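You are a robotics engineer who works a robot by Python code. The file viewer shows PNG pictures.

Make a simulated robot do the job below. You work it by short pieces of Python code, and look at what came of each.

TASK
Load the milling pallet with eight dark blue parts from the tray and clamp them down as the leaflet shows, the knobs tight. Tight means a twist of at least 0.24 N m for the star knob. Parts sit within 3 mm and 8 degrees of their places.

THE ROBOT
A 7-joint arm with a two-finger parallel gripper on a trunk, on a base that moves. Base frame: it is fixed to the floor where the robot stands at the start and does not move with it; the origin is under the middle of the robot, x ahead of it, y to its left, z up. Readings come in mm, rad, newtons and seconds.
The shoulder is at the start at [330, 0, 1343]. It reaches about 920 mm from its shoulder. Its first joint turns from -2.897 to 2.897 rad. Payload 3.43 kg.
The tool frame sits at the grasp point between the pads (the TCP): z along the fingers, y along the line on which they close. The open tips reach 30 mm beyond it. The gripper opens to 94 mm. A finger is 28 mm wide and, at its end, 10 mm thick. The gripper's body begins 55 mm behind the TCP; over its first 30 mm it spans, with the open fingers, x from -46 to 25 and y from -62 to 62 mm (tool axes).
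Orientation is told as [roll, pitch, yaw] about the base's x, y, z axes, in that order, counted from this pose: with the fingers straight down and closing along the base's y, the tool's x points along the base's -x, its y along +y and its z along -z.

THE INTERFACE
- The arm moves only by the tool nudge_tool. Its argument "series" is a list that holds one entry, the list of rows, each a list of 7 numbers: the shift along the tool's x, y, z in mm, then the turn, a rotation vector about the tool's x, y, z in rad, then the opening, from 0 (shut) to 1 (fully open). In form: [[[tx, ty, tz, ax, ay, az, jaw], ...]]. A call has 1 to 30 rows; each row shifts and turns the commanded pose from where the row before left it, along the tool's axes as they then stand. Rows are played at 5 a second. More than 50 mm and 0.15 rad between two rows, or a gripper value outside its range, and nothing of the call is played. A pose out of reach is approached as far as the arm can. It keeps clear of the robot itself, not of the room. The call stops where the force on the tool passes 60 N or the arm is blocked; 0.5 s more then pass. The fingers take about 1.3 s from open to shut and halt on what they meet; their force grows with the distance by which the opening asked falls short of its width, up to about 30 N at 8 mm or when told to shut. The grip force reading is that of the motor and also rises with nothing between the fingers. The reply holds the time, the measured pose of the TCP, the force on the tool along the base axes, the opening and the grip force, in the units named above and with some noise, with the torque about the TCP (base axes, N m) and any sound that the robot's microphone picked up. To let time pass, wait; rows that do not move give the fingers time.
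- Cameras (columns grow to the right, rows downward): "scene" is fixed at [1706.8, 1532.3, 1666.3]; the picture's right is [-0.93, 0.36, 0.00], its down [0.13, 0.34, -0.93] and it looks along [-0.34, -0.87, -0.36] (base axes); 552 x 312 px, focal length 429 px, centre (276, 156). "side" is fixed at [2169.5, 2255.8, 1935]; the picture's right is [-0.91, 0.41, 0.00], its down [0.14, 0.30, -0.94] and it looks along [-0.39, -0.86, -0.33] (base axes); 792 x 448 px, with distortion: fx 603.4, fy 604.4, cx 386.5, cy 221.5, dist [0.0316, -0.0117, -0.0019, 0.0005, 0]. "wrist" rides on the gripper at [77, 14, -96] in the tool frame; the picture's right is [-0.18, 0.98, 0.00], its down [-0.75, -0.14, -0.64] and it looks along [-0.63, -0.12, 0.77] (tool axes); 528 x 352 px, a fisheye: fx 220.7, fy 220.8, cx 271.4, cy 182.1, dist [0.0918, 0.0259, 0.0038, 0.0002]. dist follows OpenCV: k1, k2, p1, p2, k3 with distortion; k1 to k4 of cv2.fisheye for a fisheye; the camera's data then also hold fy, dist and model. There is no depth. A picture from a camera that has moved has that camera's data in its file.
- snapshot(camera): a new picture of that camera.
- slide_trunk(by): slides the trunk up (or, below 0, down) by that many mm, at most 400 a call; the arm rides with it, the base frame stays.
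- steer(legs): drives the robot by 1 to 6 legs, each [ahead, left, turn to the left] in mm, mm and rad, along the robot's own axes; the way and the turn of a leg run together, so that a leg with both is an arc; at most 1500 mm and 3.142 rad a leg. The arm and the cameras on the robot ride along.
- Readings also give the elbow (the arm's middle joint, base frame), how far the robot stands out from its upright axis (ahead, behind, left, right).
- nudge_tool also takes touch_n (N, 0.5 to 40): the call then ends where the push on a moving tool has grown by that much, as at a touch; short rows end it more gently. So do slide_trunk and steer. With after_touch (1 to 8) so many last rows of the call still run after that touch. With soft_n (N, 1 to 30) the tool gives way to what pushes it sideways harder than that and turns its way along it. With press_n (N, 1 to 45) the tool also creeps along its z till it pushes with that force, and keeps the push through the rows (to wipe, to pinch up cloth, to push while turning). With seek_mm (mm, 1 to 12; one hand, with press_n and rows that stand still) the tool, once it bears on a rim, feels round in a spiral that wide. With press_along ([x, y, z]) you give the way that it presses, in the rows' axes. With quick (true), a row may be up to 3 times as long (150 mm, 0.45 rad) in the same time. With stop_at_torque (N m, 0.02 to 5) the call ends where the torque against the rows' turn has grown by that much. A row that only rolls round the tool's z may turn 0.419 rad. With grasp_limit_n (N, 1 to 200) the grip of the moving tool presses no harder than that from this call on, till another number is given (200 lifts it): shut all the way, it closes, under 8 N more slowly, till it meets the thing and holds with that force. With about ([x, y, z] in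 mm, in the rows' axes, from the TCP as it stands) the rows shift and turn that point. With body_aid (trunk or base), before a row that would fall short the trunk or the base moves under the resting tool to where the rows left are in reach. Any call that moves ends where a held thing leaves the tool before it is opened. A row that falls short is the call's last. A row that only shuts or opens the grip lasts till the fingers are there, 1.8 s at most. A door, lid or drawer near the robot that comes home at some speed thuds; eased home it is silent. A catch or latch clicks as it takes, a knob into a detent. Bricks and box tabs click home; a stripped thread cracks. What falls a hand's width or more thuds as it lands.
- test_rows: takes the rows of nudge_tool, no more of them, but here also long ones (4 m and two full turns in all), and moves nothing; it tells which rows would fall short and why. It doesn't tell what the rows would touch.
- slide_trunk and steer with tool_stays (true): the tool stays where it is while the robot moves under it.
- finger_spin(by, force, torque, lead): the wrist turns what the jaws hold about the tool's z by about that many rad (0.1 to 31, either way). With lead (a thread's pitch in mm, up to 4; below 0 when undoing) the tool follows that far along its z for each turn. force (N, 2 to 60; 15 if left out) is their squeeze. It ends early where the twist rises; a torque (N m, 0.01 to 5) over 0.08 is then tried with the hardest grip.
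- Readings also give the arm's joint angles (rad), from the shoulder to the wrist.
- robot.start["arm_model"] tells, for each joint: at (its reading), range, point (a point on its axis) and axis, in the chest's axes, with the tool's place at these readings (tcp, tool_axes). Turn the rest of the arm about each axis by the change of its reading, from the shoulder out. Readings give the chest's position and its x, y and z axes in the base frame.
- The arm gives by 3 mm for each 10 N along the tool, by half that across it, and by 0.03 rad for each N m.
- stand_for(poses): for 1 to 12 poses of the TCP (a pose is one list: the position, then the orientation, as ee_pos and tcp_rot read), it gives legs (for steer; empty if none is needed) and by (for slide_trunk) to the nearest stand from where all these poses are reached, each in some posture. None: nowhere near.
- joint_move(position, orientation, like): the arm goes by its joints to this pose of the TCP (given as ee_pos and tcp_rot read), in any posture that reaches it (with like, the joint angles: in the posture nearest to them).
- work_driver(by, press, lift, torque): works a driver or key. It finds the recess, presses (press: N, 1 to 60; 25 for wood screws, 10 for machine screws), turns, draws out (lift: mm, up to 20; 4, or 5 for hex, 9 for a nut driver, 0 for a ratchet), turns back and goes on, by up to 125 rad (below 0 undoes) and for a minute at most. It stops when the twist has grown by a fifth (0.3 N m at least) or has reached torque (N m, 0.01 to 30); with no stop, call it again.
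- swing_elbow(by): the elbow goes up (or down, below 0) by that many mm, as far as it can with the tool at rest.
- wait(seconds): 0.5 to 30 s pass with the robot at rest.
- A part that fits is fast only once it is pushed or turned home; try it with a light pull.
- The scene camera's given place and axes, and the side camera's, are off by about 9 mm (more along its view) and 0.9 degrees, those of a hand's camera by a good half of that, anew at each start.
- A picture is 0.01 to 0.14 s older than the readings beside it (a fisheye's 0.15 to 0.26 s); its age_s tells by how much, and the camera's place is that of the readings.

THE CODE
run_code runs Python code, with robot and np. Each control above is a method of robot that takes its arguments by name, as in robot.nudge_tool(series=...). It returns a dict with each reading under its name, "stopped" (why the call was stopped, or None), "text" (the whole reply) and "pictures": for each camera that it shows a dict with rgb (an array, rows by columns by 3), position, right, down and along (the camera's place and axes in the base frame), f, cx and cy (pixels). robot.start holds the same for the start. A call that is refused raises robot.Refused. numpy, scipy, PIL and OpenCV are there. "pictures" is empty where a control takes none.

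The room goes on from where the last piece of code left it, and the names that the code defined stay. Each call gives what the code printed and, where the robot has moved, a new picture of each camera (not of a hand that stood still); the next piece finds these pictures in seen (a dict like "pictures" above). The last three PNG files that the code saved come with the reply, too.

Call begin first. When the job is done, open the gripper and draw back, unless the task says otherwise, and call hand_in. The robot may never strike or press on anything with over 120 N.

Request:
begin()

```text
The code runs in /workdir/runs/start0.
t: 0.0
ee_pos: [441.8, -393.5, 1165.2]
tcp_rot: [0.001, 0.001, 0.001]
wrist_force: [-0.3, 0.2, -0.4]
ft_torque: [-0.01, 0.0, 0.03]
width: 94.2
grip_force: 0.0
joint angles: [0.284, 1.709, 1.557, 2.327, 1.461, 1.487, 0.536]
elbow: [671.7, -137.8, 1395.4]
trunk travel left (down, up): [-538.0, 72.0]
robot x, y, heading: [0.5, 2.0, -0.005]
stands out: [746.0, 450.0, 339.0, 456.0]
chest position: [331.2, -0.9, 1342.2]
chest axes: [[1.0, 0.0, -0.0002], [0.0, 1.0, 0.0001], [0.0002, -0.0001, 1.0]]
at 0 s; pictures: scene, wrist, side
```

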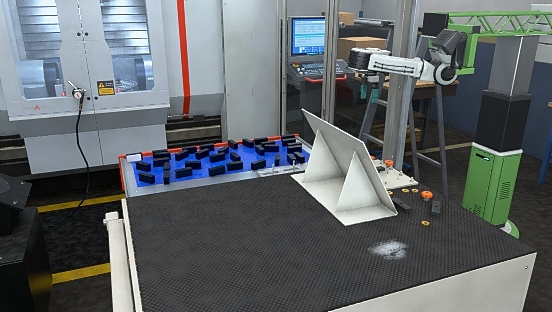

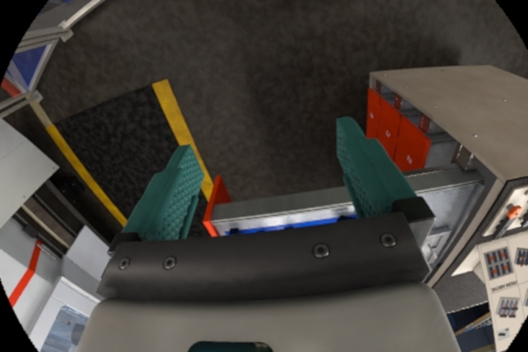

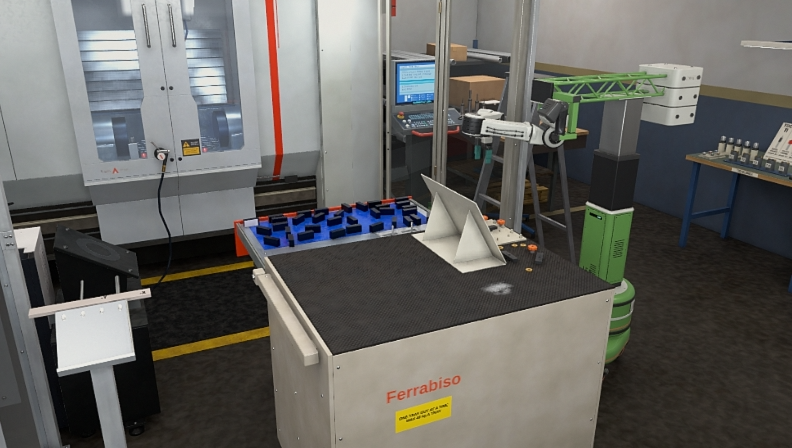

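```python
import os, pprint
from PIL import Image
print(os.getcwd())
s=robot.start
print(s.keys())
pprint.pprint({k:v for k,v in s.items() if k not in('pictures','text')})
for k,p in s['pictures'].items():
    print(k,{a:(b if a!='rgb' else b.shape) for a,b in p.items()})
def up(p,box,sc,name):
    im=Image.fromarray(p['rgb'] if isinstance(p,dict) else p)
    if box: im=im.crop(box)
    im=im.resize((int(im.width*sc),int(im.height*sc)),Image.LANCZOS); im.save(name)
up(s['pictures']['scene'],(100,90,460,250),4,'a.png')
up(s['pictures']['side'],(220,150,600,320),4,'b.png')
up(s['pictures']['wrist'],None,2.5,'c.png')
```

```text
/workdir/runs/start0
dict_keys(['stopped', 'text', 't', 'ee_pos', 'tcp_rot', 'wrist_force', 'ft_torque', 'width', 'grip_force', 'joint angles', 'elbow', 'trunk travel left (down, up)', 'robot x, y, heading', 'stands out', 'chest position', 'chest axes', 'pictures', 'arm_model'])
{'arm_model': {'at': [0.28362,
                      1.70868,
                      1.55666,
                      2.32652,
                      1.46049,
                      1.4865,
                      0.53529],
               'axis': [[0.0002, -0.0001, -1.0],
                        [-0.2798, -0.96, 0.0],
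                        [0.9509, -0.2772, 0.1376],
                        [0.1282, -0.0521, -0.9904],
                        [-0.8572, -0.5081, -0.0842],
                        [0.5099, -0.8602, 0.0001],
                        [0.0, -0.0001, -1.0]],
               'point': [[-0.2, 0.1, 100.3],
                         [-0.2, 0.1, 0.3],
                         [105.6, -30.8, 15.6],
                         [342.0, -138.8, 51.9],
                         [270.5, -224.5, 47.1],
                         [111.7, -393.8, 28.3],
                         [111.7, -393.8, -41.7]],
               'range': [[-2.86234, 2.86234],
                         [-1.15192, 2.16421],
                         [-2.56563, 2.56563],
                         [0.03491, 2.56563],
                         [-2.86234, 2.86234],
                         [-2.00713, 2.00713],
                         [-3.00197, 3.00197]],
               'slides': [False, False, False, False, False, False, False],
               'tcp': [111.7, -393.8, -176.7],
               'tool_axes': [[-1.0, 0.0001, 0.0],
                             [0.0001, 1.0, -0.0001],
                             [0.0, -0.0001, -1.0]]},
 'chest axes': [[1.0, 0.0, -0.0002],
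                [0.0, 1.0, 0.0001],
                [0.0002, -0.0001, 1.0]],
 'chest position': [331.2, -0.9, 1342.2],
 'ee_pos': [441.8, -393.5, 1165.2],
 'elbow': [671.7, -137.8, 1395.4],
 'ft_torque': [-0.01, 0.0, 0.03],
 'grip_force': 0.0,
 'joint angles': [0.284, 1.709, 1.557, 2.327, 1.461, 1.487, 0.536],
 'robot x, y, heading': [0.5, 2.0, -0.005],
 'stands out': [746.0, 450.0, 339.0, 456.0],
 'stopped': None,
 't': 0.0,
 'tcp_rot': [0.001, 0.001, 0.001],
 'trunk travel left (down, up)': [-538.0, 72.0],
 'width': 94.2,
 'wrist_force': [-0.3, 0.2, -0.4]}
scene {'position': array([1706.8, 1532.3, 1666.3]), 'right': array([-0.9315,  0.3637,  0.    ]), 'down': array([ 0.1318,  0.3375, -0.9321]), 'along': array([-0.339 , -0.8682, -0.3623]), 'f': 428.6, 'cx': 276.0, 'cy': 156.0, 'age_s': 0.023, 'rgb': (312, 552, 3)}
wrist {'position': array([ 364. , -380.9, 1263.4]), 'right': array([1.843e-01, 9.829e-01, 8.000e-04]), 'down': array([ 0.7526, -0.1417,  0.643 ]), 'along': array([ 0.6322, -0.1179, -0.7658]), 'f': 220.7, 'cx': 271.4, 'cy': 182.1, 'fy': 220.8, 'dist': array([0.0918, 0.0259, 0.0038, 0.0002]), 'model': 'fisheye', 'age_s': 0.24, 'rgb': (352, 528, 3)}
side {'position': array([2169.5, 2255.8, 1935. ]), 'right': array([-0.9127,  0.4087,  0.    ]), 'down': array([ 0.1352,  0.3018, -0.9437]), 'along': array([-0.3857, -0.8613, -0.3307]), 'f': 603.4, 'cx': 386.5, 'cy': 221.5, 'fy': 604.4, 'dist': array([ 0.0316, -0.0117, -0.0019,  0.0005,  0.    ]), 'model': 'radial', 'age_s': 0.045, 'rgb': (448, 792, 3)}
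at 0 s; pictures: a.png, b.png, c.png
```

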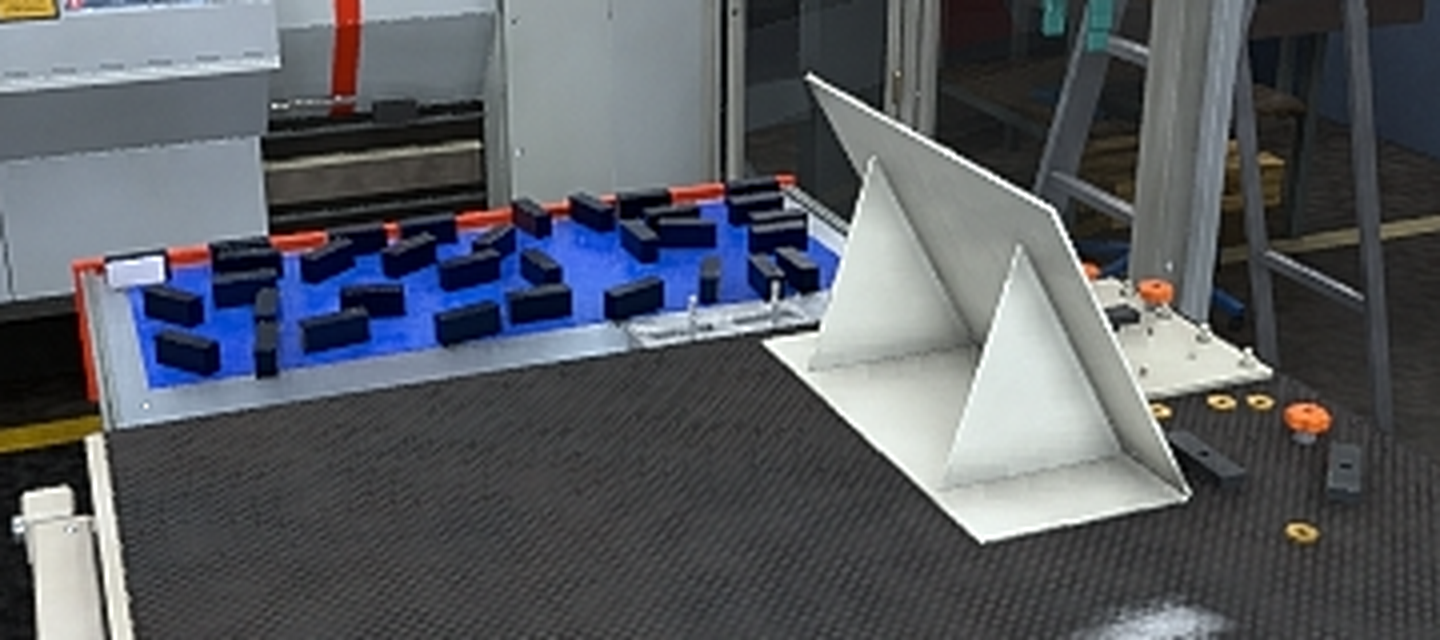

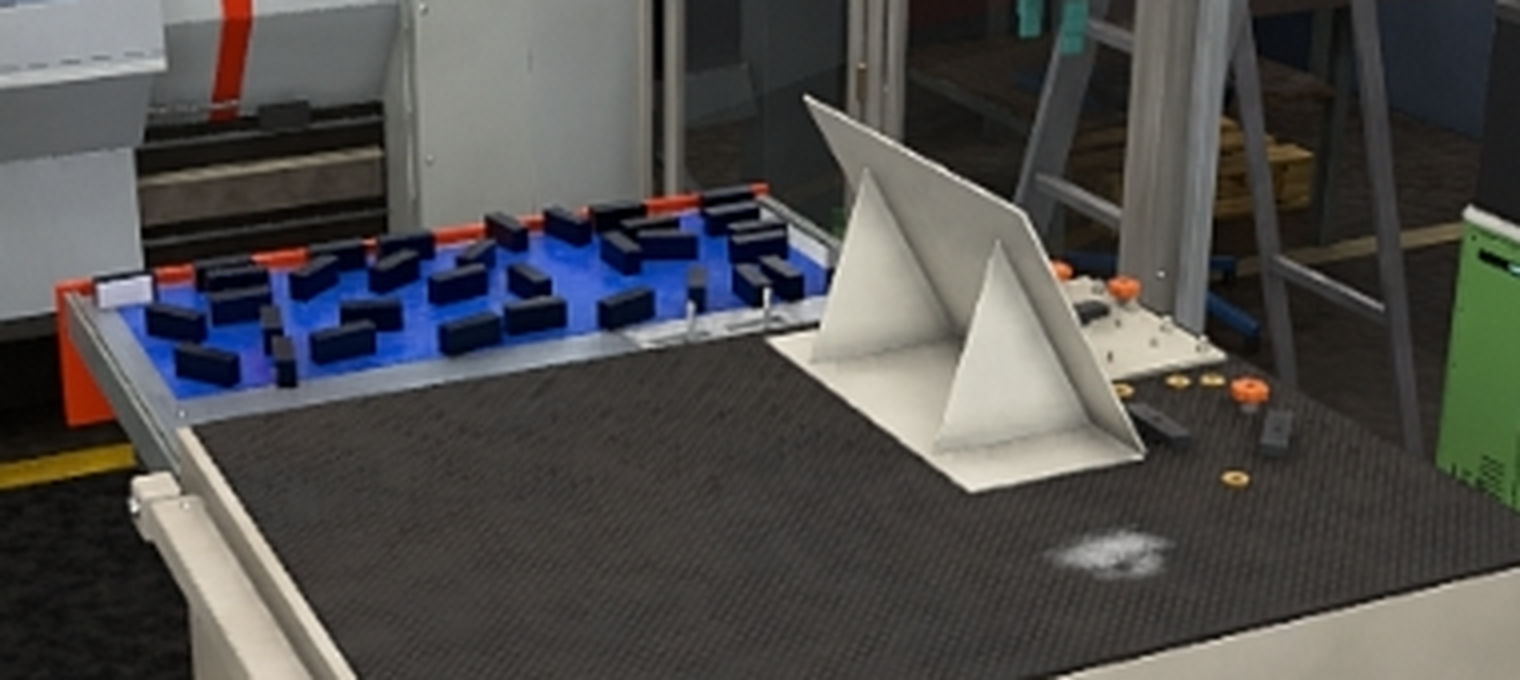

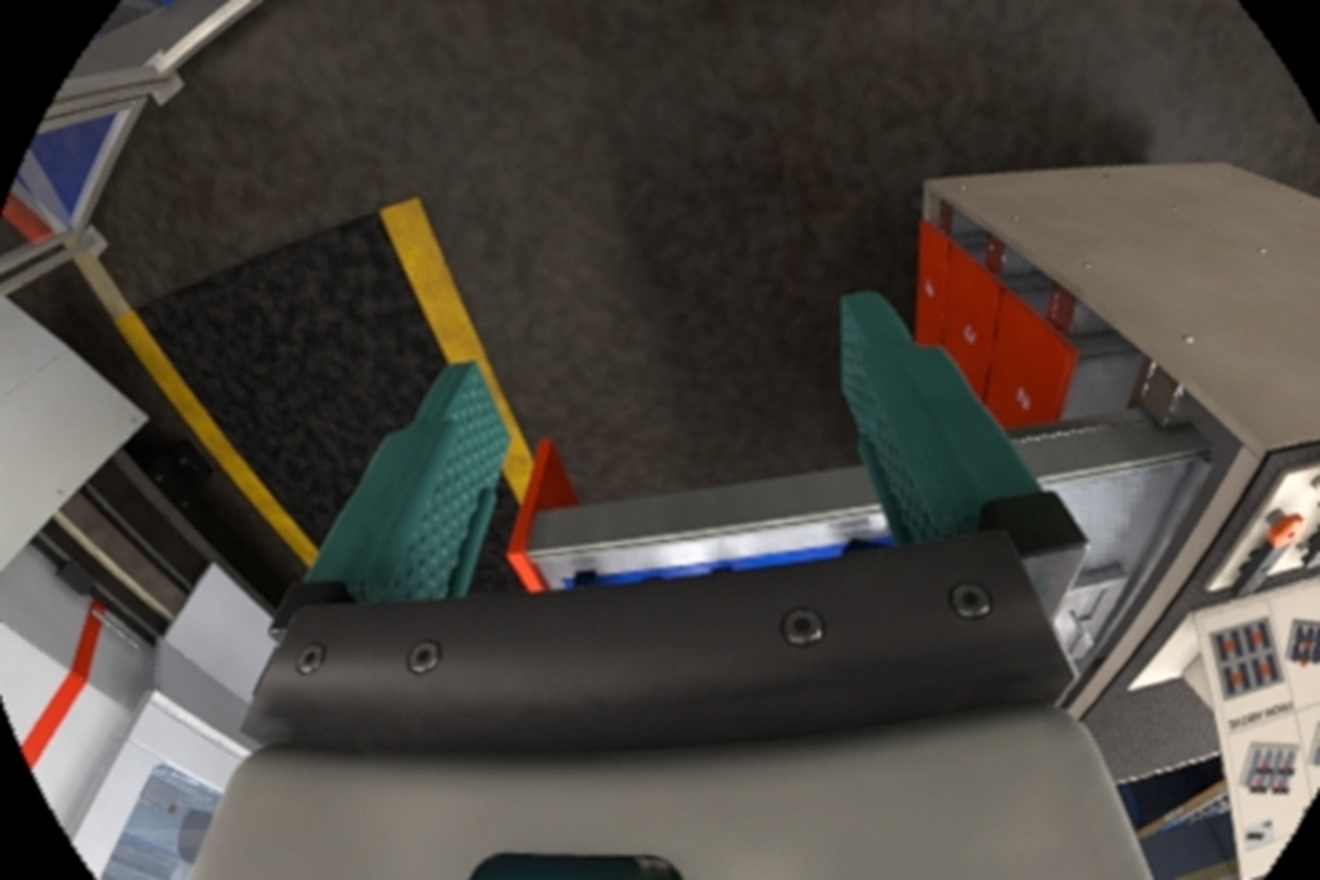

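```python
lib = r'''
import numpy as np, cv2
from PIL import Image, ImageDraw
from scipy.spatial.transform import Rotation as Rot
R0=np.diag([-1.,1.,-1.])
def rpy2R(r): return Rot.from_euler('xyz',r).as_matrix()@R0
def R2rpy(R): return Rot.from_matrix(R@R0.T).as_euler('xyz')
def Kof(p): return np.array([[p['f'],0,p['cx']],[0,p.get('fy',p['f']),p['cy']],[0,0,1.]])
def camR(p): return np.array([p['right'],p['down'],p['along']],float).T
def ray(p,uv):
    uv=np.array(uv,float).reshape(-1,1,2); K=Kof(p); m=p.get('model')
    if m=='fisheye':
        x=(uv[:,0,0]-K[0,2])/K[0,0]; y=(uv[:,0,1]-K[1,2])/K[1,1]
        td=np.hypot(x,y); th=td.copy(); k=p['dist']
        for i in range(20):
            t2=th*th
            f=th*(1+k[0]*t2+k[1]*t2**2+k[2]*t2**3+k[3]*t2**4)-td
            th=th-f/(1+3*k[0]*t2+5*k[1]*t2**2+7*k[2]*t2**3+9*k[3]*t2**4)
        s=np.sin(th)/np.maximum(td,1e-9)
        d=np.stack([x*s,y*s,np.cos(th)],1)
    else:
        n=cv2.undistortPoints(uv,K,np.array(p['dist'],float) if m else None)[:,0]
        d=np.c_[n,np.ones(len(n))]
    d=d@camR(p).T
    return d/np.linalg.norm(d,axis=1,keepdims=True)
def proj(p,P):
    P=np.array(P,float).reshape(-1,3); c=(P-p['position'])@camR(p); K=Kof(p); m=p.get('model')
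    if m=='fisheye':
        r=np.hypot(c[:,0],c[:,1]); th=np.arctan2(r,c[:,2]); k=p['dist']; t2=th*th
        td=th*(1+k[0]*t2+k[1]*t2**2+k[2]*t2**3+k[3]*t2**4); s=td/np.maximum(r,1e-9)
        return np.stack([K[0,0]*c[:,0]*s+K[0,2],K[1,1]*c[:,1]*s+K[1,2]],1)
    return cv2.projectPoints(c.reshape(-1,1,3),np.zeros(3),np.zeros(3),K,np.array(p['dist'],float) if m else None)[0][:,0]
def onz(p,uv,z):
    d=ray(p,uv); t=(z-p['position'][2])/d[:,2]; return p['position']+d*t[:,None]
def tri(obs):
    A=np.zeros((3,3)); b=np.zeros(3)
    for p,uv in obs:
        d=ray(p,uv)[0]; M=np.eye(3)-np.outer(d,d); A+=M; b+=M@p['position']
    X=np.linalg.solve(A,b)
    return X,[float(np.round(np.linalg.norm(proj(p,X)[0]-uv),2)) for p,uv in obs]
def up(p,box,sc,name,rot=False):
    im=Image.fromarray(p['rgb'] if isinstance(p,dict) else p)
    if box: im=im.crop(box)
    im=im.resize((int(im.width*sc),int(im.height*sc)),Image.LANCZOS)
    if rot: im=im.rotate(180)
    im.save(name)
def planeview(p,O,U,V,nu,nv):
    u,v=np.meshgrid(np.arange(nu),np.arange(nv))
    P=np.array(O)+u.reshape(-1,1)*np.array(U)+v.reshape(-1,1)*np.array(V)
    q=proj(p,P).reshape(nv,nu,2).astype(np.float32)
    return cv2.remap(p['rgb'],q[...,0],q[...,1],cv2.INTER_CUBIC)
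def ortho(p,z,xr,yr,s=4,name=None,grid=20,gain=1.0,gamma=1.0):
    # picture: up = +x, left = +y
    nu=int((yr[1]-yr[0])*s); nv=int((xr[1]-xr[0])*s)
    im=planeview(p,[xr[1],yr[1],z],[0,-1/s,0],[-1/s,0,0],nu,nv)
    if name:
        J=np.clip(255*(im/255.*gain)**gamma,0,255).astype(np.uint8)
        I=Image.fromarray(J); D=ImageDraw.Draw(I,'RGBA')
        if grid:
            for x in np.arange(np.ceil(xr[0]/grid)*grid,xr[1],grid):
                v=(xr[1]-x)*s; D.line([(0,v),(nu,v)],fill=(0,255,0,60)); D.text((2,v),'%d'%x,fill=(255,255,0,255))
            for y in np.arange(np.ceil(yr[0]/grid)*grid,yr[1],grid):
                u=(yr[1]-y)*s; D.line([(u,0),(u,nv)],fill=(0,255,0,60)); D.text((u+2,2),'%d'%y,fill=(255,255,0,255))
        I.save(name)
    return im
'''
open('lib.py','w').write(lib); exec(lib)
np.set_printoptions(precision=2,suppress=True,linewidth=150)
P=s['pictures']
sc=lambda u,v:(100+u/4-.5,90+v/4-.5); sd=lambda u,v:(220+u/4-.5,150+v/4-.5); wr=lambda u,v:(u/2.5-.5,v/2.5-.5)
print('drawer red corner',tri([(P['scene'],sc(793,178)),(P['side'],sd(767,186)),(P['wrist'],wr(510,555))]))
print('knob1',tri([(P['scene'],sc(1090,270)),(P['side'],sd(1060,270)),(P['wrist'],wr(1287,525))]))
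for n,a,b in [('standtopA',(808,75),(806,97)),('standtopB',(1053,208),(1020,210)),('standbase1',(763,342),(767,339)),('standbase2',(982,542),(973,492)),('standbase3',(1188,497),(1143,457)),('cartcorner',(108,432),(190,428)),('palletcorner',(1272,373),(1226,356)),('washer',(1301,532),(1236,479))]:
    print(n,tri([(P['scene'],sc(*a)),(P['side'],sd(*b))]))
print(tri([(P['scene'],(537,252)),(P['side'],(617,287))]))
```

```text
drawer red corner (array([ 733.49, -615.83,  925.21]), [6.27, 6.1, 1.05])
knob1 (array([ 723.57,  101.34, 1032.75]), [6.57, 5.75, 4.84])
standtopA (array([1030.32,   68.87, 1261.65]), [5.85, 5.32])
standtopB (array([1711.43, 1542.19, 1670.61]), [62.8, 1.15])
standbase1 (array([1268.92,  488.73, 1180.98]), [6.07, 4.98])
standbase2 (array([1263.03,  809.69, 1177.37]), [1.44, 1.06])
standbase3 (array([1124.09,  818.96, 1183.96]), [2.08, 1.51])
cartcorner (array([1709.3 ,  127.41, 1027.04]), [5.86, 5.19])
palletcorner (array([ 991.1 ,  731.48, 1209.88]), [5.35, 4.09])
washer (array([1044.  ,  829.44, 1152.32]), [3.51, 2.58])
(array([ 760.56,  923.98, 1068.11]), [6.36, 4.76])
at 0 s; pictures: none, as the robot has not moved
```

```python
lib2 = r'''
class St: pass
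S=St(); S.last=robot.start; S.jaw=1.0; S.pics=[]
def upd(r):
    if 'ee_pos' in r: S.last=r
    return r
def pos(): return np.array(S.last['ee_pos'],float)
def ori(): return rpy2R(S.last['tcp_rot'])
def brief(r=None):
    r=r or S.last
    print('t',r.get('t'),'pos',r['ee_pos'],'rot',r['tcp_rot'],'F',r['wrist_force'],'T',r['ft_torque'],'w',r['width'],'g',r['grip_force'],'q',r['joint angles'],'elb',r['elbow'],'stop',r['stopped'])
    for l in r['text'].split('\n'):
        if not any(l.startswith(k) for k in ('t:','ee_pos','tcp_rot','wrist_force','ft_torque','width','grip_force','joint angles','elbow','trunk travel','robot x','stands out','chest ')): print('   |',l)
def mkrows(p0,Ra,p1,Rb,jaw,step=40,astep=0.12):
    rv=Rot.from_matrix(Ra.T@Rb).as_rotvec(); d=np.array(p1,float)-p0
    n=int(max(1,np.ceil(np.linalg.norm(d)/step),np.ceil(np.linalg.norm(rv)/astep)))
    rows=[]; R=Ra.copy(); dR=Rot.from_rotvec(rv/n).as_matrix()
    for i in range(n):
        rows.append([float(v) for v in list(R.T@d/n)+list(rv/n)+[jaw]]); R=R@dR
    return rows
def play(rows,**kw):
    r=None
    for i in range(0,len(rows),30):
        r=upd(robot.nudge_tool(series=[rows[i:i+30]],**kw))
        if r['stopped']: break
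    S.jaw=rows[-1][6]
    return r
def goto(p=None,rpy=None,jaw=None,step=40,astep=0.12,R=None,**kw):
    p=pos() if p is None else np.array(p,float)
    Rb=R if R is not None else (ori() if rpy is None else rpy2R(rpy))
    return play(mkrows(pos(),ori(),p,Rb,S.jaw if jaw is None else jaw,step,astep),**kw)
def test(p,rpy):
    rows=mkrows(pos(),ori(),p,rpy2R(rpy),S.jaw)
    if len(rows)>30: rows=mkrows(pos(),ori(),p,rpy2R(rpy),S.jaw,100,0.3)
    return robot.test_rows(series=[rows])['text']
def snap(cam='wrist'):
    r=robot.snapshot(camera=cam); upd(r); p=r['pictures'][cam]
    p['tcp']=pos(); p['R']=ori()
    S.pics.append(p); return p
'''
open('lib2.py','w').write(lib2); exec(lib2)
r=upd(robot.slide_trunk(by=60)); brief()
print(test([560,-300,1300],[0,-0.3,0.6]))
print(test([560,-100,1300],[0,-0.5,0.6]))
r=robot.snapshot(camera='wrist'); print(r.keys(), r['text'])
```

```text
t 1.3 pos [441.6, -393.3, 1225.4] rot [0.001, 0.001, 0.001] F [0.3, 0.8, 0.5] T [-0.04, 0.0, 0.01] w 94.2 g 0.2 q [0.283, 1.716, 1.553, 2.327, 1.452, 1.485, 0.536] elb [672.6, -139.4, 1454.9] stop None
every row is in reach
would fall short: row 3, 4, 5, 6, 7, 8, 9 (row 3: the arm would meet the robot's body; short by 4.0 mm and 0.017 rad; another posture of the arm reaches the last pose; with body_aid the robot looks for a place from which the rows are in reach)
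dict_keys(['stopped', 'text', 'taken', 'pictures']) taken
at 1 s; pictures: scene, wrist, side
```

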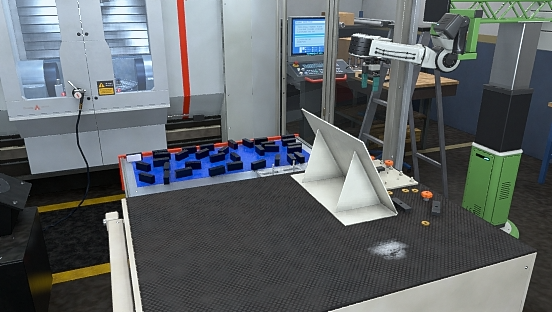

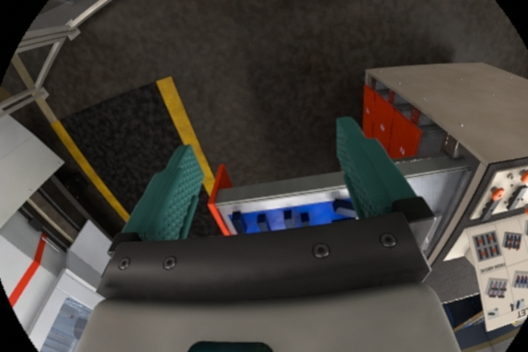

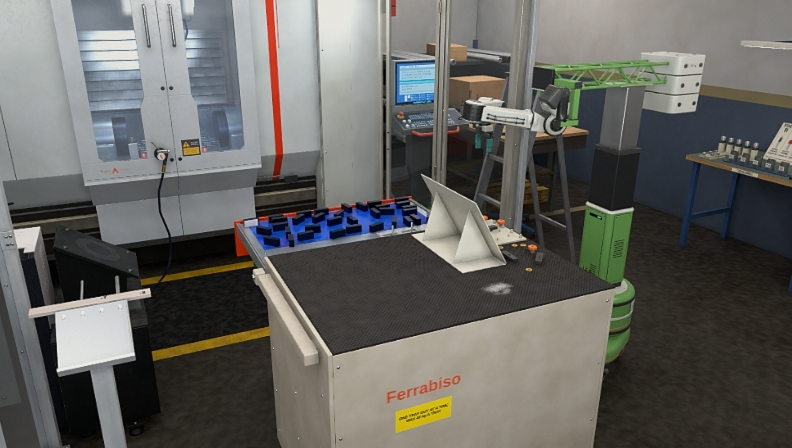

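```python
p0=snap()
r=goto([560,-300,1300],[0,-0.3,0.6]); brief()
p1=snap(); up(p1,None,2.5,'a.png',rot=True)
print(r['pictures'].keys())
```

```text
t 2.9 pos [560.1, -298.6, 1298.5] rot [0.001, -0.296, 0.6] F [-0.2, 0.4, -0.3] T [0.02, 0.0, 0.0] w 94.2 g 0.1 q [-0.012, 1.963, 1.454, 2.388, 1.267, 1.656, 0.178] elb [676.0, -33.1, 1546.7] stop None
   | joints allow a turn about the tool's z of: [2.793, -1.222]
dict_keys([])
at 3 s; pictures: scene, wrist, side, a.png
```

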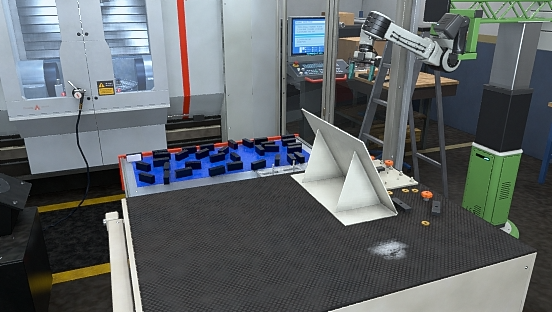

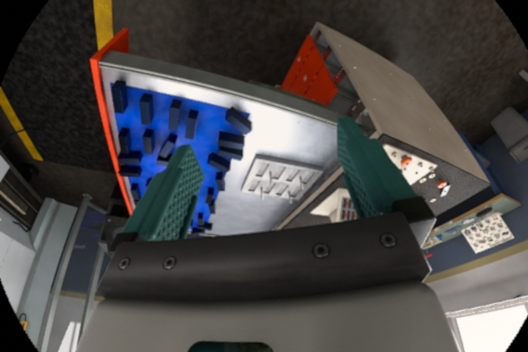

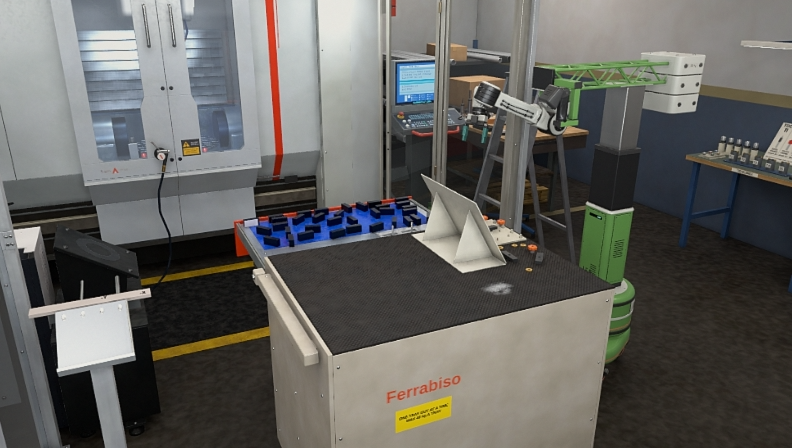

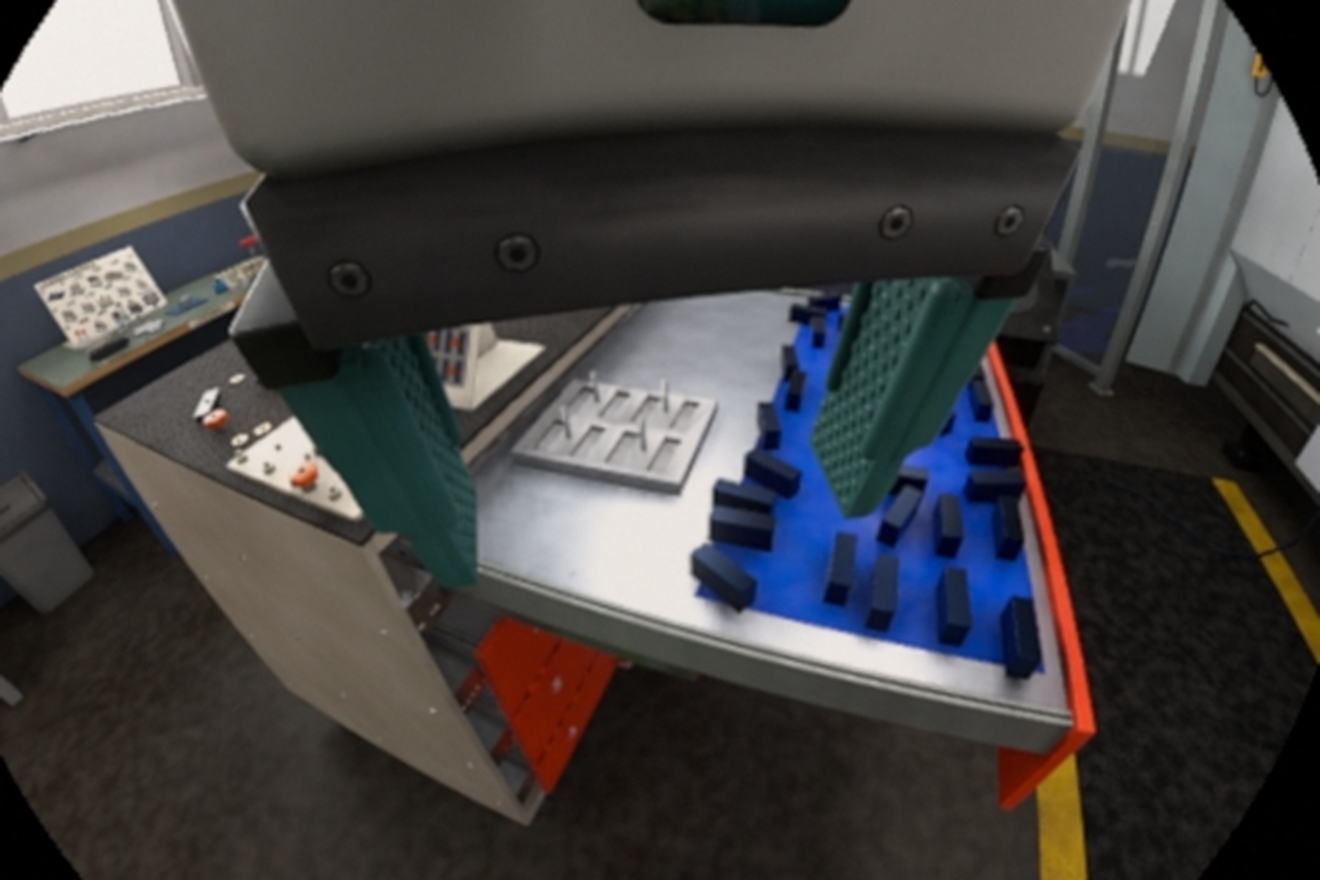

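```python
wrr=lambda u,v,s=2.5:(528-u/s-.5,352-v/s-.5)
print('cart top corner',tri([(P['wrist'],wr(1265,452)),(p1,wrr(365,545))]))
print('cart floor corner',tri([(P['wrist'],wr(926,182)),(p1,wrr(528,823))]))
print('red corner',tri([(P['wrist'],wr(510,555)),(p1,wrr(1092,735)),(P['scene'],sc(793,178))]))
print('cart far corner',tri([(p1,wrr(97,415)),(P['scene'],(537,252)),(P['side'],(617,287))]))
print('knob loose',tri([(p1,wrr(215,420)),(P['scene'],sc(1307,415)),(P['side'],sd(1249,388))]))
print('knob2',tri([(p1,wrr(305,472)),(P['scene'],sc(1155,290)),(P['side'],sd(1124,285))]))
print('standbase1',tri([(p1,wrr(544,346)),(P['scene'],sc(763,342)),(P['side'],sd(767,339))]))
print('stud far-right',tri([(p1,wrr(664,381)),(P['scene'],sc(692,297)),(P['side'],sd(692,303))]))
print('stud near-right',tri([(p1,wrr(641,420)),(P['scene'],sc(776,280)),(P['side'],sd(767,288))]))
for n,uv in [('standtopA',(808,75)),('standtopB',(1053,208))]:
    d=ray(P['scene'],sc(*uv))[0]; print(n,[P['scene']['position']+d*t for t in (1200,1400,1600)])
```

```text
cart top corner (array([690.65,  95.63, 978.36]), [1.58, 1.28])
cart floor corner (array([723.61, 151.99, -58.6 ]), [0.39, 0.39])
red corner (array([ 751.5 , -615.15,  907.31]), [5.44, 8.48, 4.06])
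cart far corner (array([ 661.83,  847.52, 1006.67]), [0.72, 7.24, 5.77])
knob loose (array([ 737.01,  470.99, 1030.3 ]), [0.75, 6.35, 5.81])
knob2 (array([ 702.16,  194.21, 1040.53]), [2.03, 6.25, 6.11])
standbase1 (array([1098.72,  123.82, 1016.68]), [0.42, 6.13, 5.82])
stud far-right (array([1095.85,  -75.08,  990.13]), [0.41, 6.07, 5.77])
stud near-right (array([993.69, -85.98, 990.23]), [0.36, 5.78, 5.63])
standtopA [array([1219.73,  479.65, 1358.59]), array([1138.56,  304.2 , 1307.31]), array([1057.38,  128.76, 1256.02])]
standtopB [array([1081.42,  584.82, 1277.48]), array([ 977.19,  426.91, 1212.67]), array([ 872.96,  268.99, 1147.87])]
at 3 s; pictures: none, as the robot has not moved
```

```python
print(test([720,280,1290],[0,-0.7,0]))
print(test([760,-100,1320],[0,-0.5,0.3]))
print(robot.stand_for(poses=[[850,-500,930,0,0,0],[1130,-100,930,0,0,0],[1130,-100,1100,0,0,0],[720,200,1010,0,0,0],[740,560,1010,0,0,0]])['text'])
print(S.last['stands out'])
```

```text
would fall short: row 2, 3, 4, 5, 6, 7, 8, 9, 10, 11, 12, 13, 14, 15, 16 (row 2: joint 4 at its end (1 is at the shoulder); short by 7.0 mm and 0.0 rad; another posture of the arm reaches the last pose; with body_aid the robot looks for a place from which the rows are in reach)
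every row is in reach
legs: [[300.0, 0.0, 0.0]]
by: -100.0
[755.0, 450.0, 339.0, 388.0]
at 3 s; pictures: scene, wrist, side
```

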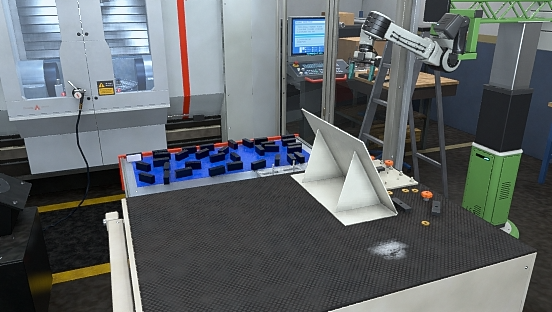

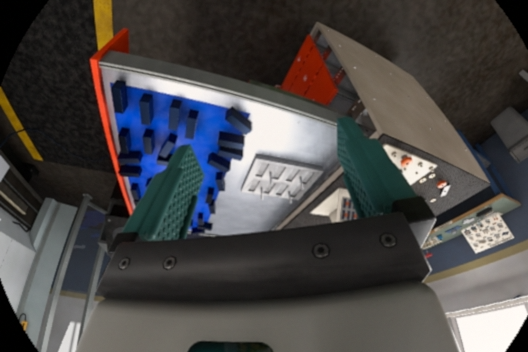

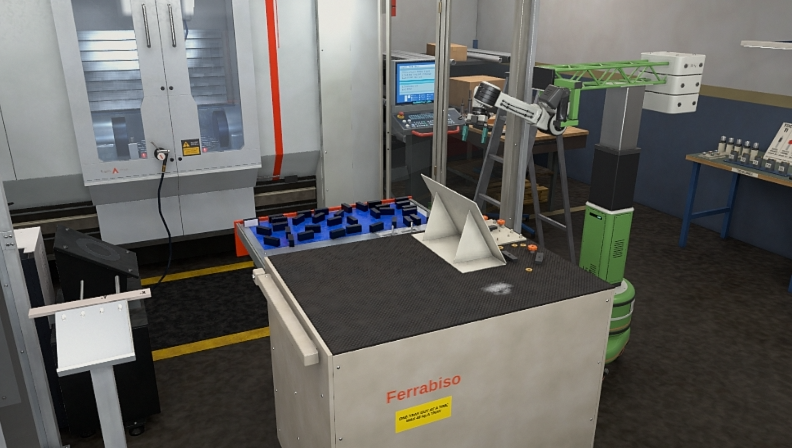

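```python
r=goto([780,-100,1320],[0,-0.5,0.3]); brief()
p2=snap(); up(p2,None,2.5,'a.png',rot=True)
t=test([800,280,1300],[0,-0.7,0]); print(t)
if t.startswith('every'):
    r=goto([800,280,1300],[0,-0.7,0]); brief()
    p3=snap(); up(p3,None,2.5,'b.png',rot=True)
```

```text
t 5.3 pos [779.5, -100.6, 1323.4] rot [-0.002, -0.504, 0.302] F [-0.1, -0.7, 0.0] T [0.01, 0.01, -0.01] w 94.2 g 0.1 q [-0.721, 1.813, 1.445, 2.389, 1.778, 1.677, 1.173] elb [621.2, 208.8, 1495.3] stop None
   | joints allow a turn about the tool's z of: [0.175, -4.189]
every row is in reach
t 6.7 pos [779.2, -92.0, 1322.9] rot [0.002, -0.505, 0.297] F [-0.2, 0.5, -0.6] T [-0.05, 0.02, -0.01] w 94.2 g 0.1 q [-0.695, 1.607, 1.337, 2.395, 1.854, 1.897, 1.243] elb [638.4, 207.6, 1421.9] stop stopped in row 2: the arm was blocked (arm near the robot's body); the commanded pose is now the measured one
   | joints allow a turn about the tool's z of: [1.396, -4.189]
   | stops so far: 1
   | stopped in row 2: the arm was blocked (arm near the robot's body); the commanded pose is now the measured one
at 7 s; pictures: scene, wrist, side, a.png, b.png
```

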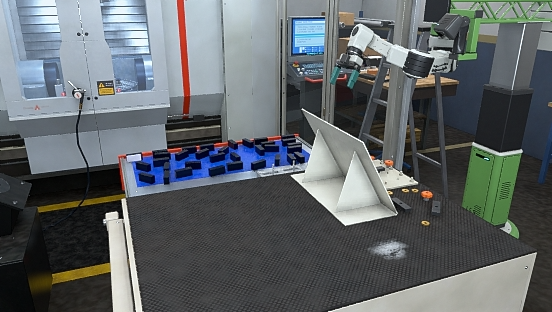

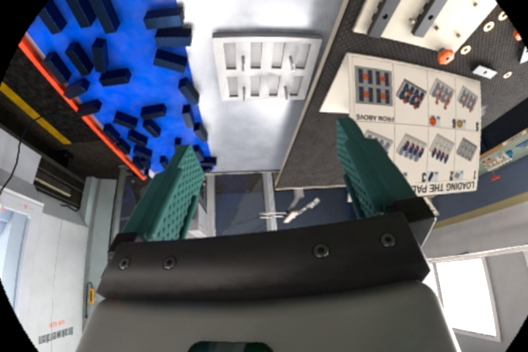

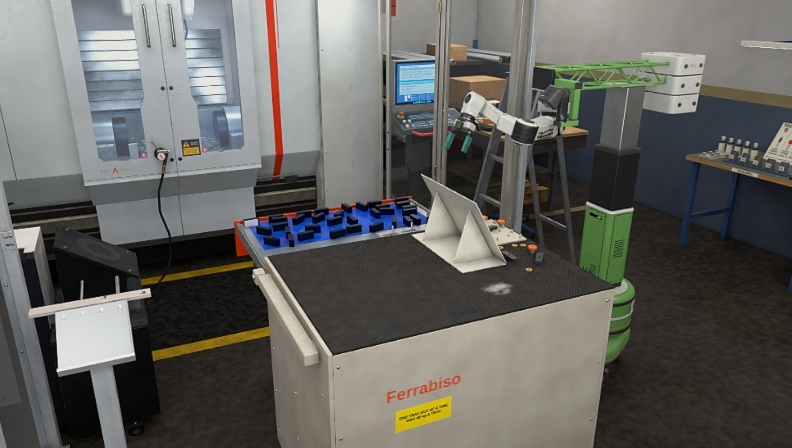

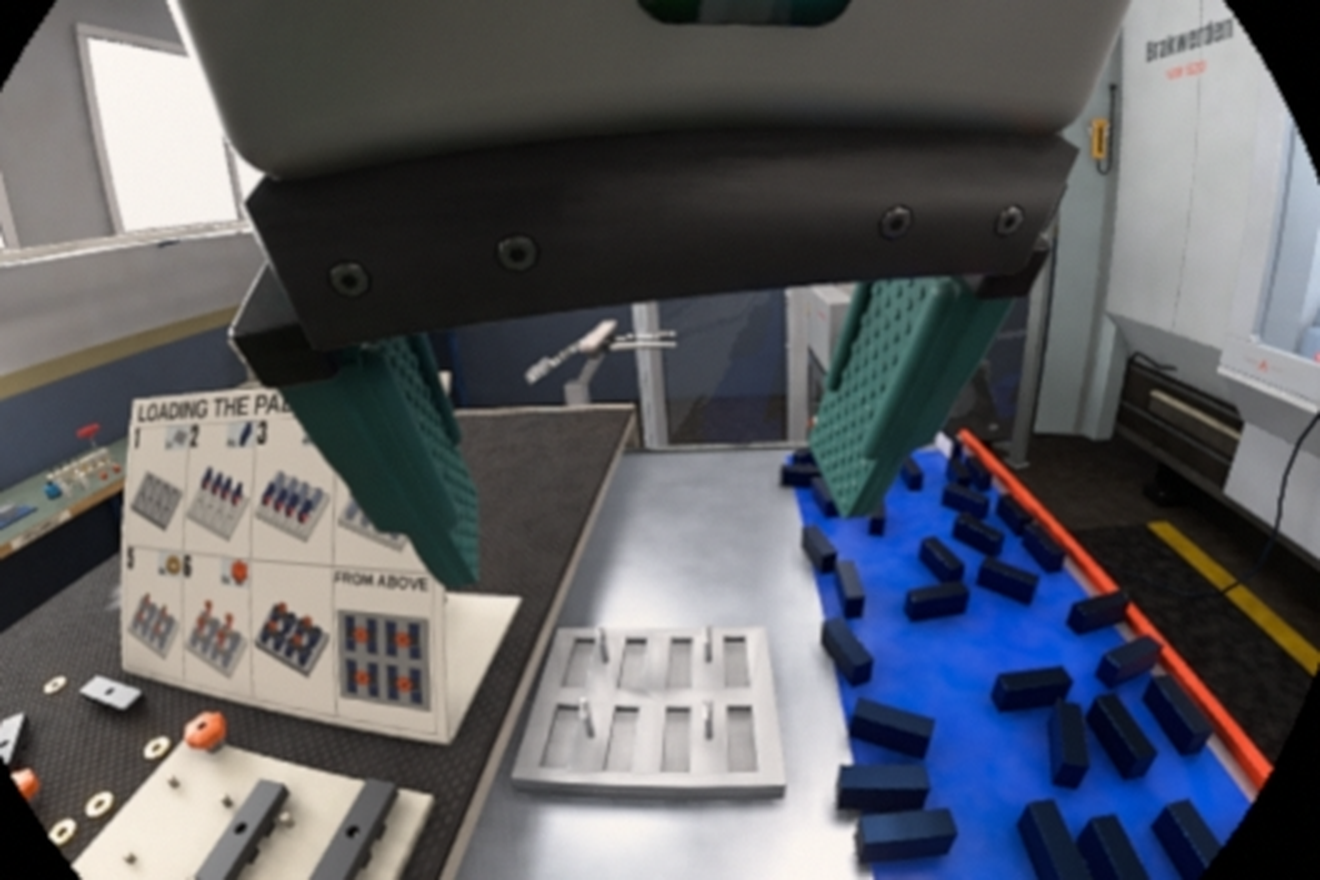

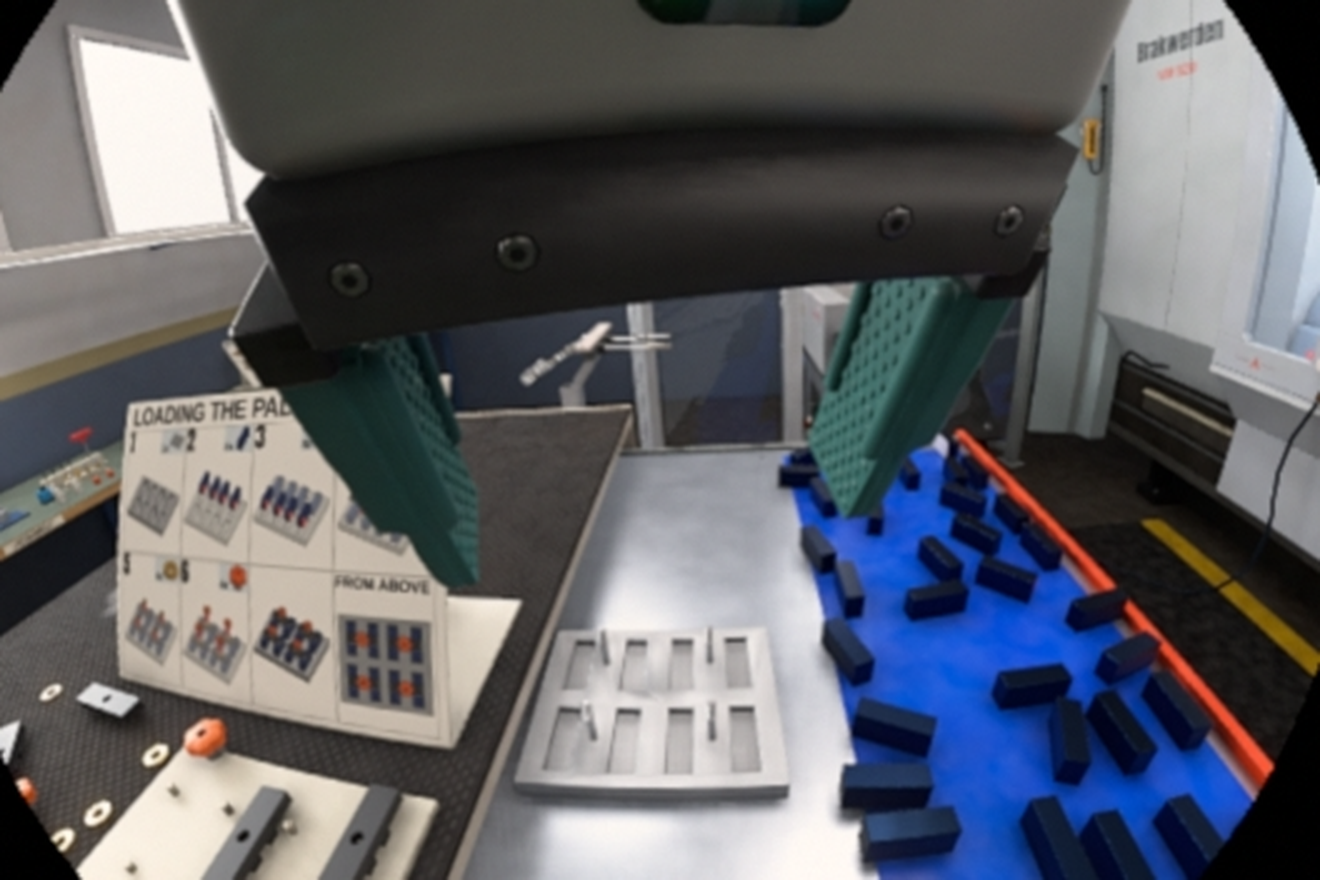

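```python
r=goto([860,-100,1340],[0,-0.7,0.15]); brief()
if not r['stopped']:
    r=upd(robot.steer(legs=[[0,370,0]])); brief(); print(r['robot x, y, heading'],r['stands out'])
    p4=snap(); up(p4,None,2.5,'a.png',rot=True)
```

```text
t 7.8 pos [862.5, -100.5, 1339.8] rot [0.004, -0.701, 0.146] F [-1.0, -0.3, 0.0] T [0.0, -0.02, 0.04] w 94.2 g 0.1 q [-0.7, 1.738, 1.494, 2.236, 2.089, 1.614, 1.454] elb [634.6, 206.3, 1466.3] stop None
   | joints allow a turn about the tool's z of: [0.524, -4.712]
   | stops so far: 1
t 10.4 pos [862.2, 265.7, 1339.7] rot [0.002, -0.703, 0.146] F [-0.4, 1.1, -0.7] T [0.01, 0.0, 0.04] w 94.2 g 0.0 q [-0.7, 1.738, 1.494, 2.236, 2.089, 1.613, 1.454] elb [632.5, 574.6, 1465.5] stop None
   | stops so far: 1
[-0.8, 367.2, 0.003] [899.0, 450.0, 337.0, 345.0]
at 10 s; pictures: scene, wrist, side, a.png
```

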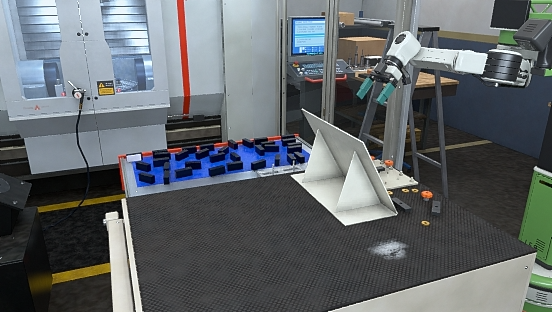

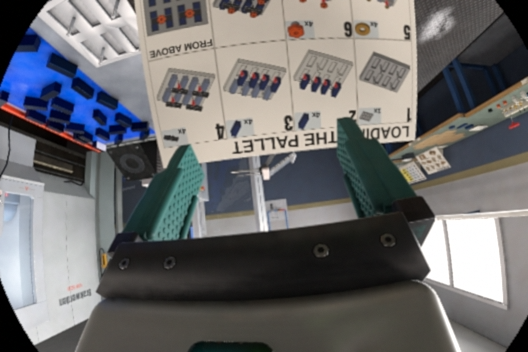

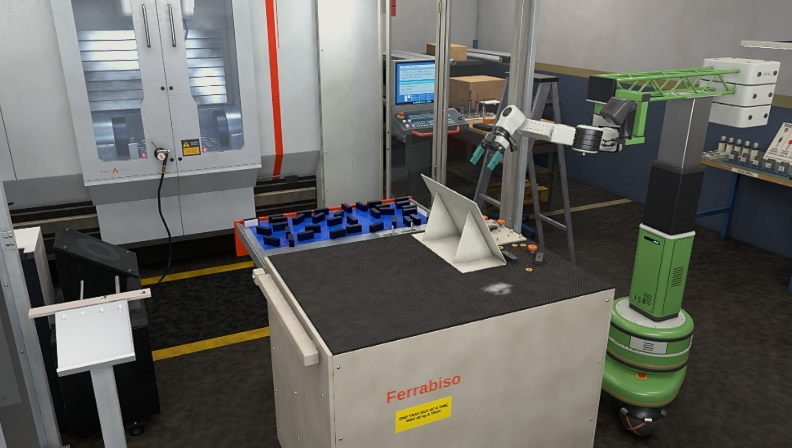

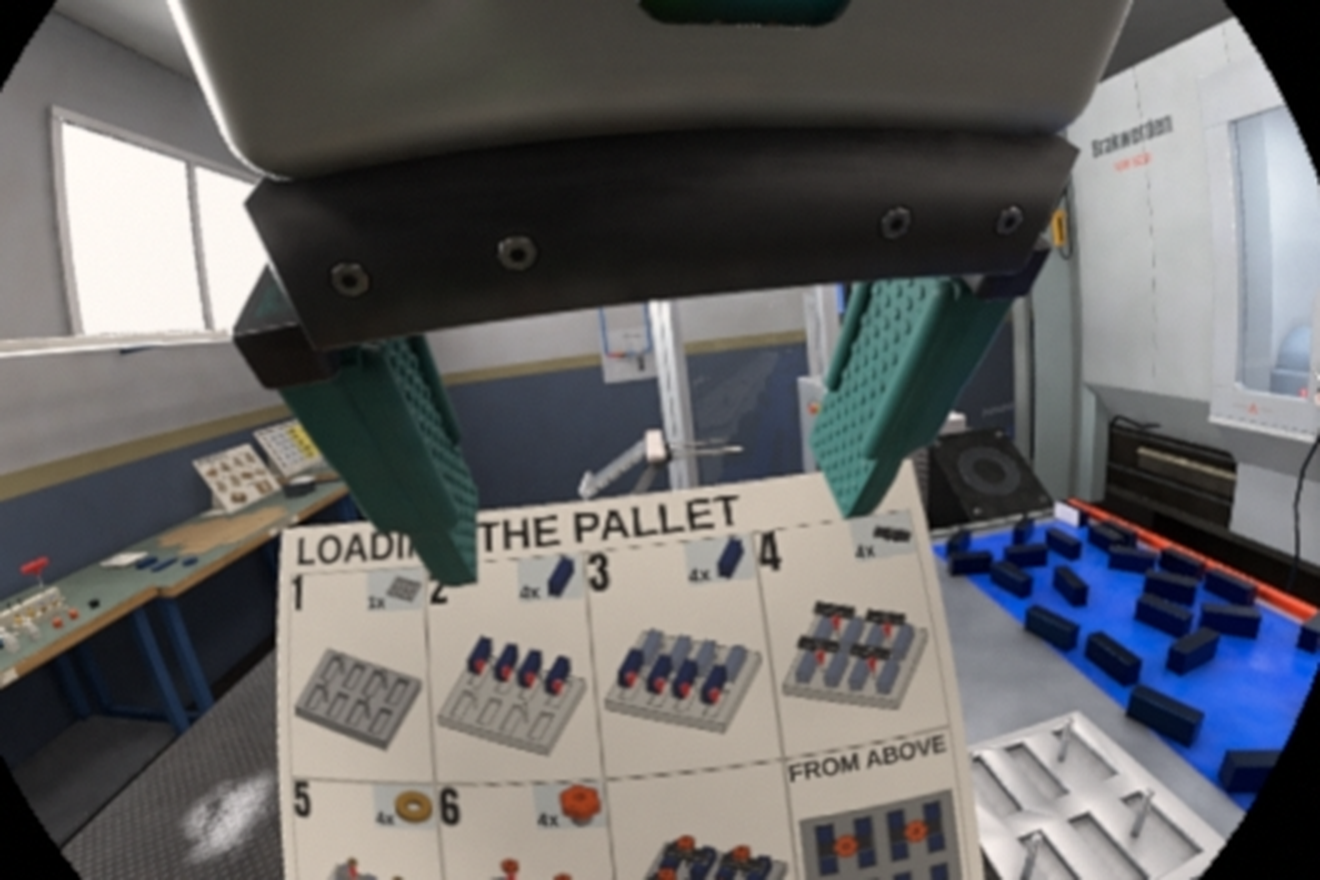

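```python
A=tri([(p2,wrr(133,398)),(p4,wrr(284,531))]); print('TL',A)
B=tri([(p2,wrr(333,571)),(p4,wrr(787,762))]); print('FA',B)
C=tri([(p2,wrr(126,547)),(p4,wrr(292,779))]); print('5',C)
D=tri([(p4,wrr(912,460)),(P['scene'],sc(808,75))]); print('TR',D)
E=tri([(p2,wrr(123,668)),(P['scene'],sc(1188,497))]); print('BL',E)
print('base',tri([(p2,wrr(521,597)),(p1,wrr(544,346))]))
print('pallet far right',tri([(p2,wrr(765,628)),(p1,wrr(716,399))]))
print('pallet far left',tri([(p2,wrr(558,628)),(p1,wrr(578,378)),(p4,wrr(1078,712))][:2]))
print('pallet near left',tri([(p2,wrr(513,778)),(p1,wrr(513,450))]))
print('pallet near right',tri([(p2,wrr(785,785)),(p1,wrr(681,484))]))
```

```text
TL (array([1061.03,  524.73, 1260.71]), [0.15, 0.23])
FA (array([ 978.5 ,  209.88, 1118.46]), [0.38, 0.59])
5 (array([ 980.6 ,  518.57, 1116.19]), [0.34, 0.6])
TR (array([1050.51,  109.28, 1258.09]), [4.89, 2.02])
BL (array([910.61, 538.8 , 993.78]), [2.45, 2.08])
base (array([1028.96,   66.49, 1058.21]), [1.92, 1.29])
pallet far right (array([1088.47, -155.59,  979.69]), [0.17, 0.1])
pallet far left (array([1078.87,   55.06,  980.95]), [0.01, 0.03])
pallet near left (array([906.87,  52.21, 968.61]), [1.47, 0.95])
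pallet near right (array([ 926.42, -165.33,  959.2 ]), [0.23, 0.12])
at 10 s; pictures: none, as the robot has not moved
```

```python
Rt=p4['R']; camT=Rt.T@(p4['position']-p4['tcp']); camRT=Rt.T@camR(p4); print(camT,camRT)
def lookpose(target,dist,rpy,uv=(271,95)):
    d_t=Rt.T@ray(p4,uv)[0]; R=rpy2R(rpy)
    return np.array(target)-dist*(R@d_t)-R@camT
n=np.array([-0.87,0,0.49]); L0=np.array([980,0,1118.]); upv=np.array([0.49,0,0.87])
def leaf(p,name,y0=530,y1=100,t0=170,t1=-150,s=3.5):
    im=planeview(p,L0+[0,y0,0]+upv*t0,[0,-1/s,0],-upv/s,int((y0-y1)*s),int((t0-t1)*s)); Image.fromarray(im).save(name)
LP=[]
for i,(y,t) in enumerate([(420,65),(220,65)]):
    T=L0+[0,y,0]+upv*t; rp=[0,-0.7,0.15]
    q=lookpose(T,195,rp); tip=q+rpy2R(rp)[:,2]*30; print(q,'tip clearance',(tip-L0)@n)
    r=goto(q,rp); brief()
    if r['stopped']: break
    robot.wait(seconds=0.5); p=snap(); LP.append(p); leaf(p,'ab'[i]+'.png',y+125,y-125,t+95,t-85,5)
```

```text
[ 77.23  14.58 -97.4 ] [[-0.18 -0.75 -0.63]
 [ 0.98 -0.14 -0.12]
 [ 0.   -0.64  0.77]]
[ 970.54  410.52 1254.58] tip clearance 47.280070000049776
t 12.0 pos [905.6, 322.2, 1307.3] rot [0.003, -0.706, 0.144] F [-0.4, -1.3, 0.3] T [-0.01, 0.0, 0.04] w 94.2 g 0.2 q [-0.775, 1.585, 1.468, 2.131, 2.208, 1.59, 1.674] elb [620.1, 602.4, 1399.0] stop stopped in row 4: the arm was blocked (arm near the robot's body); the commanded pose is now the measured one
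   | joints allow a turn about the tool's z of: [0.0, -5.061]
   | the upper arm leant on something, up to 43 N
   | hardest press of base, trunk or arm so far: 41 N
   | stops so far: 2
   | stopped in row 4: the arm was blocked (arm near the robot's body); the commanded pose is now the measured one
at 12 s; hardest press of base, trunk or arm so far: 41 N; pictures: scene, wrist, side
```

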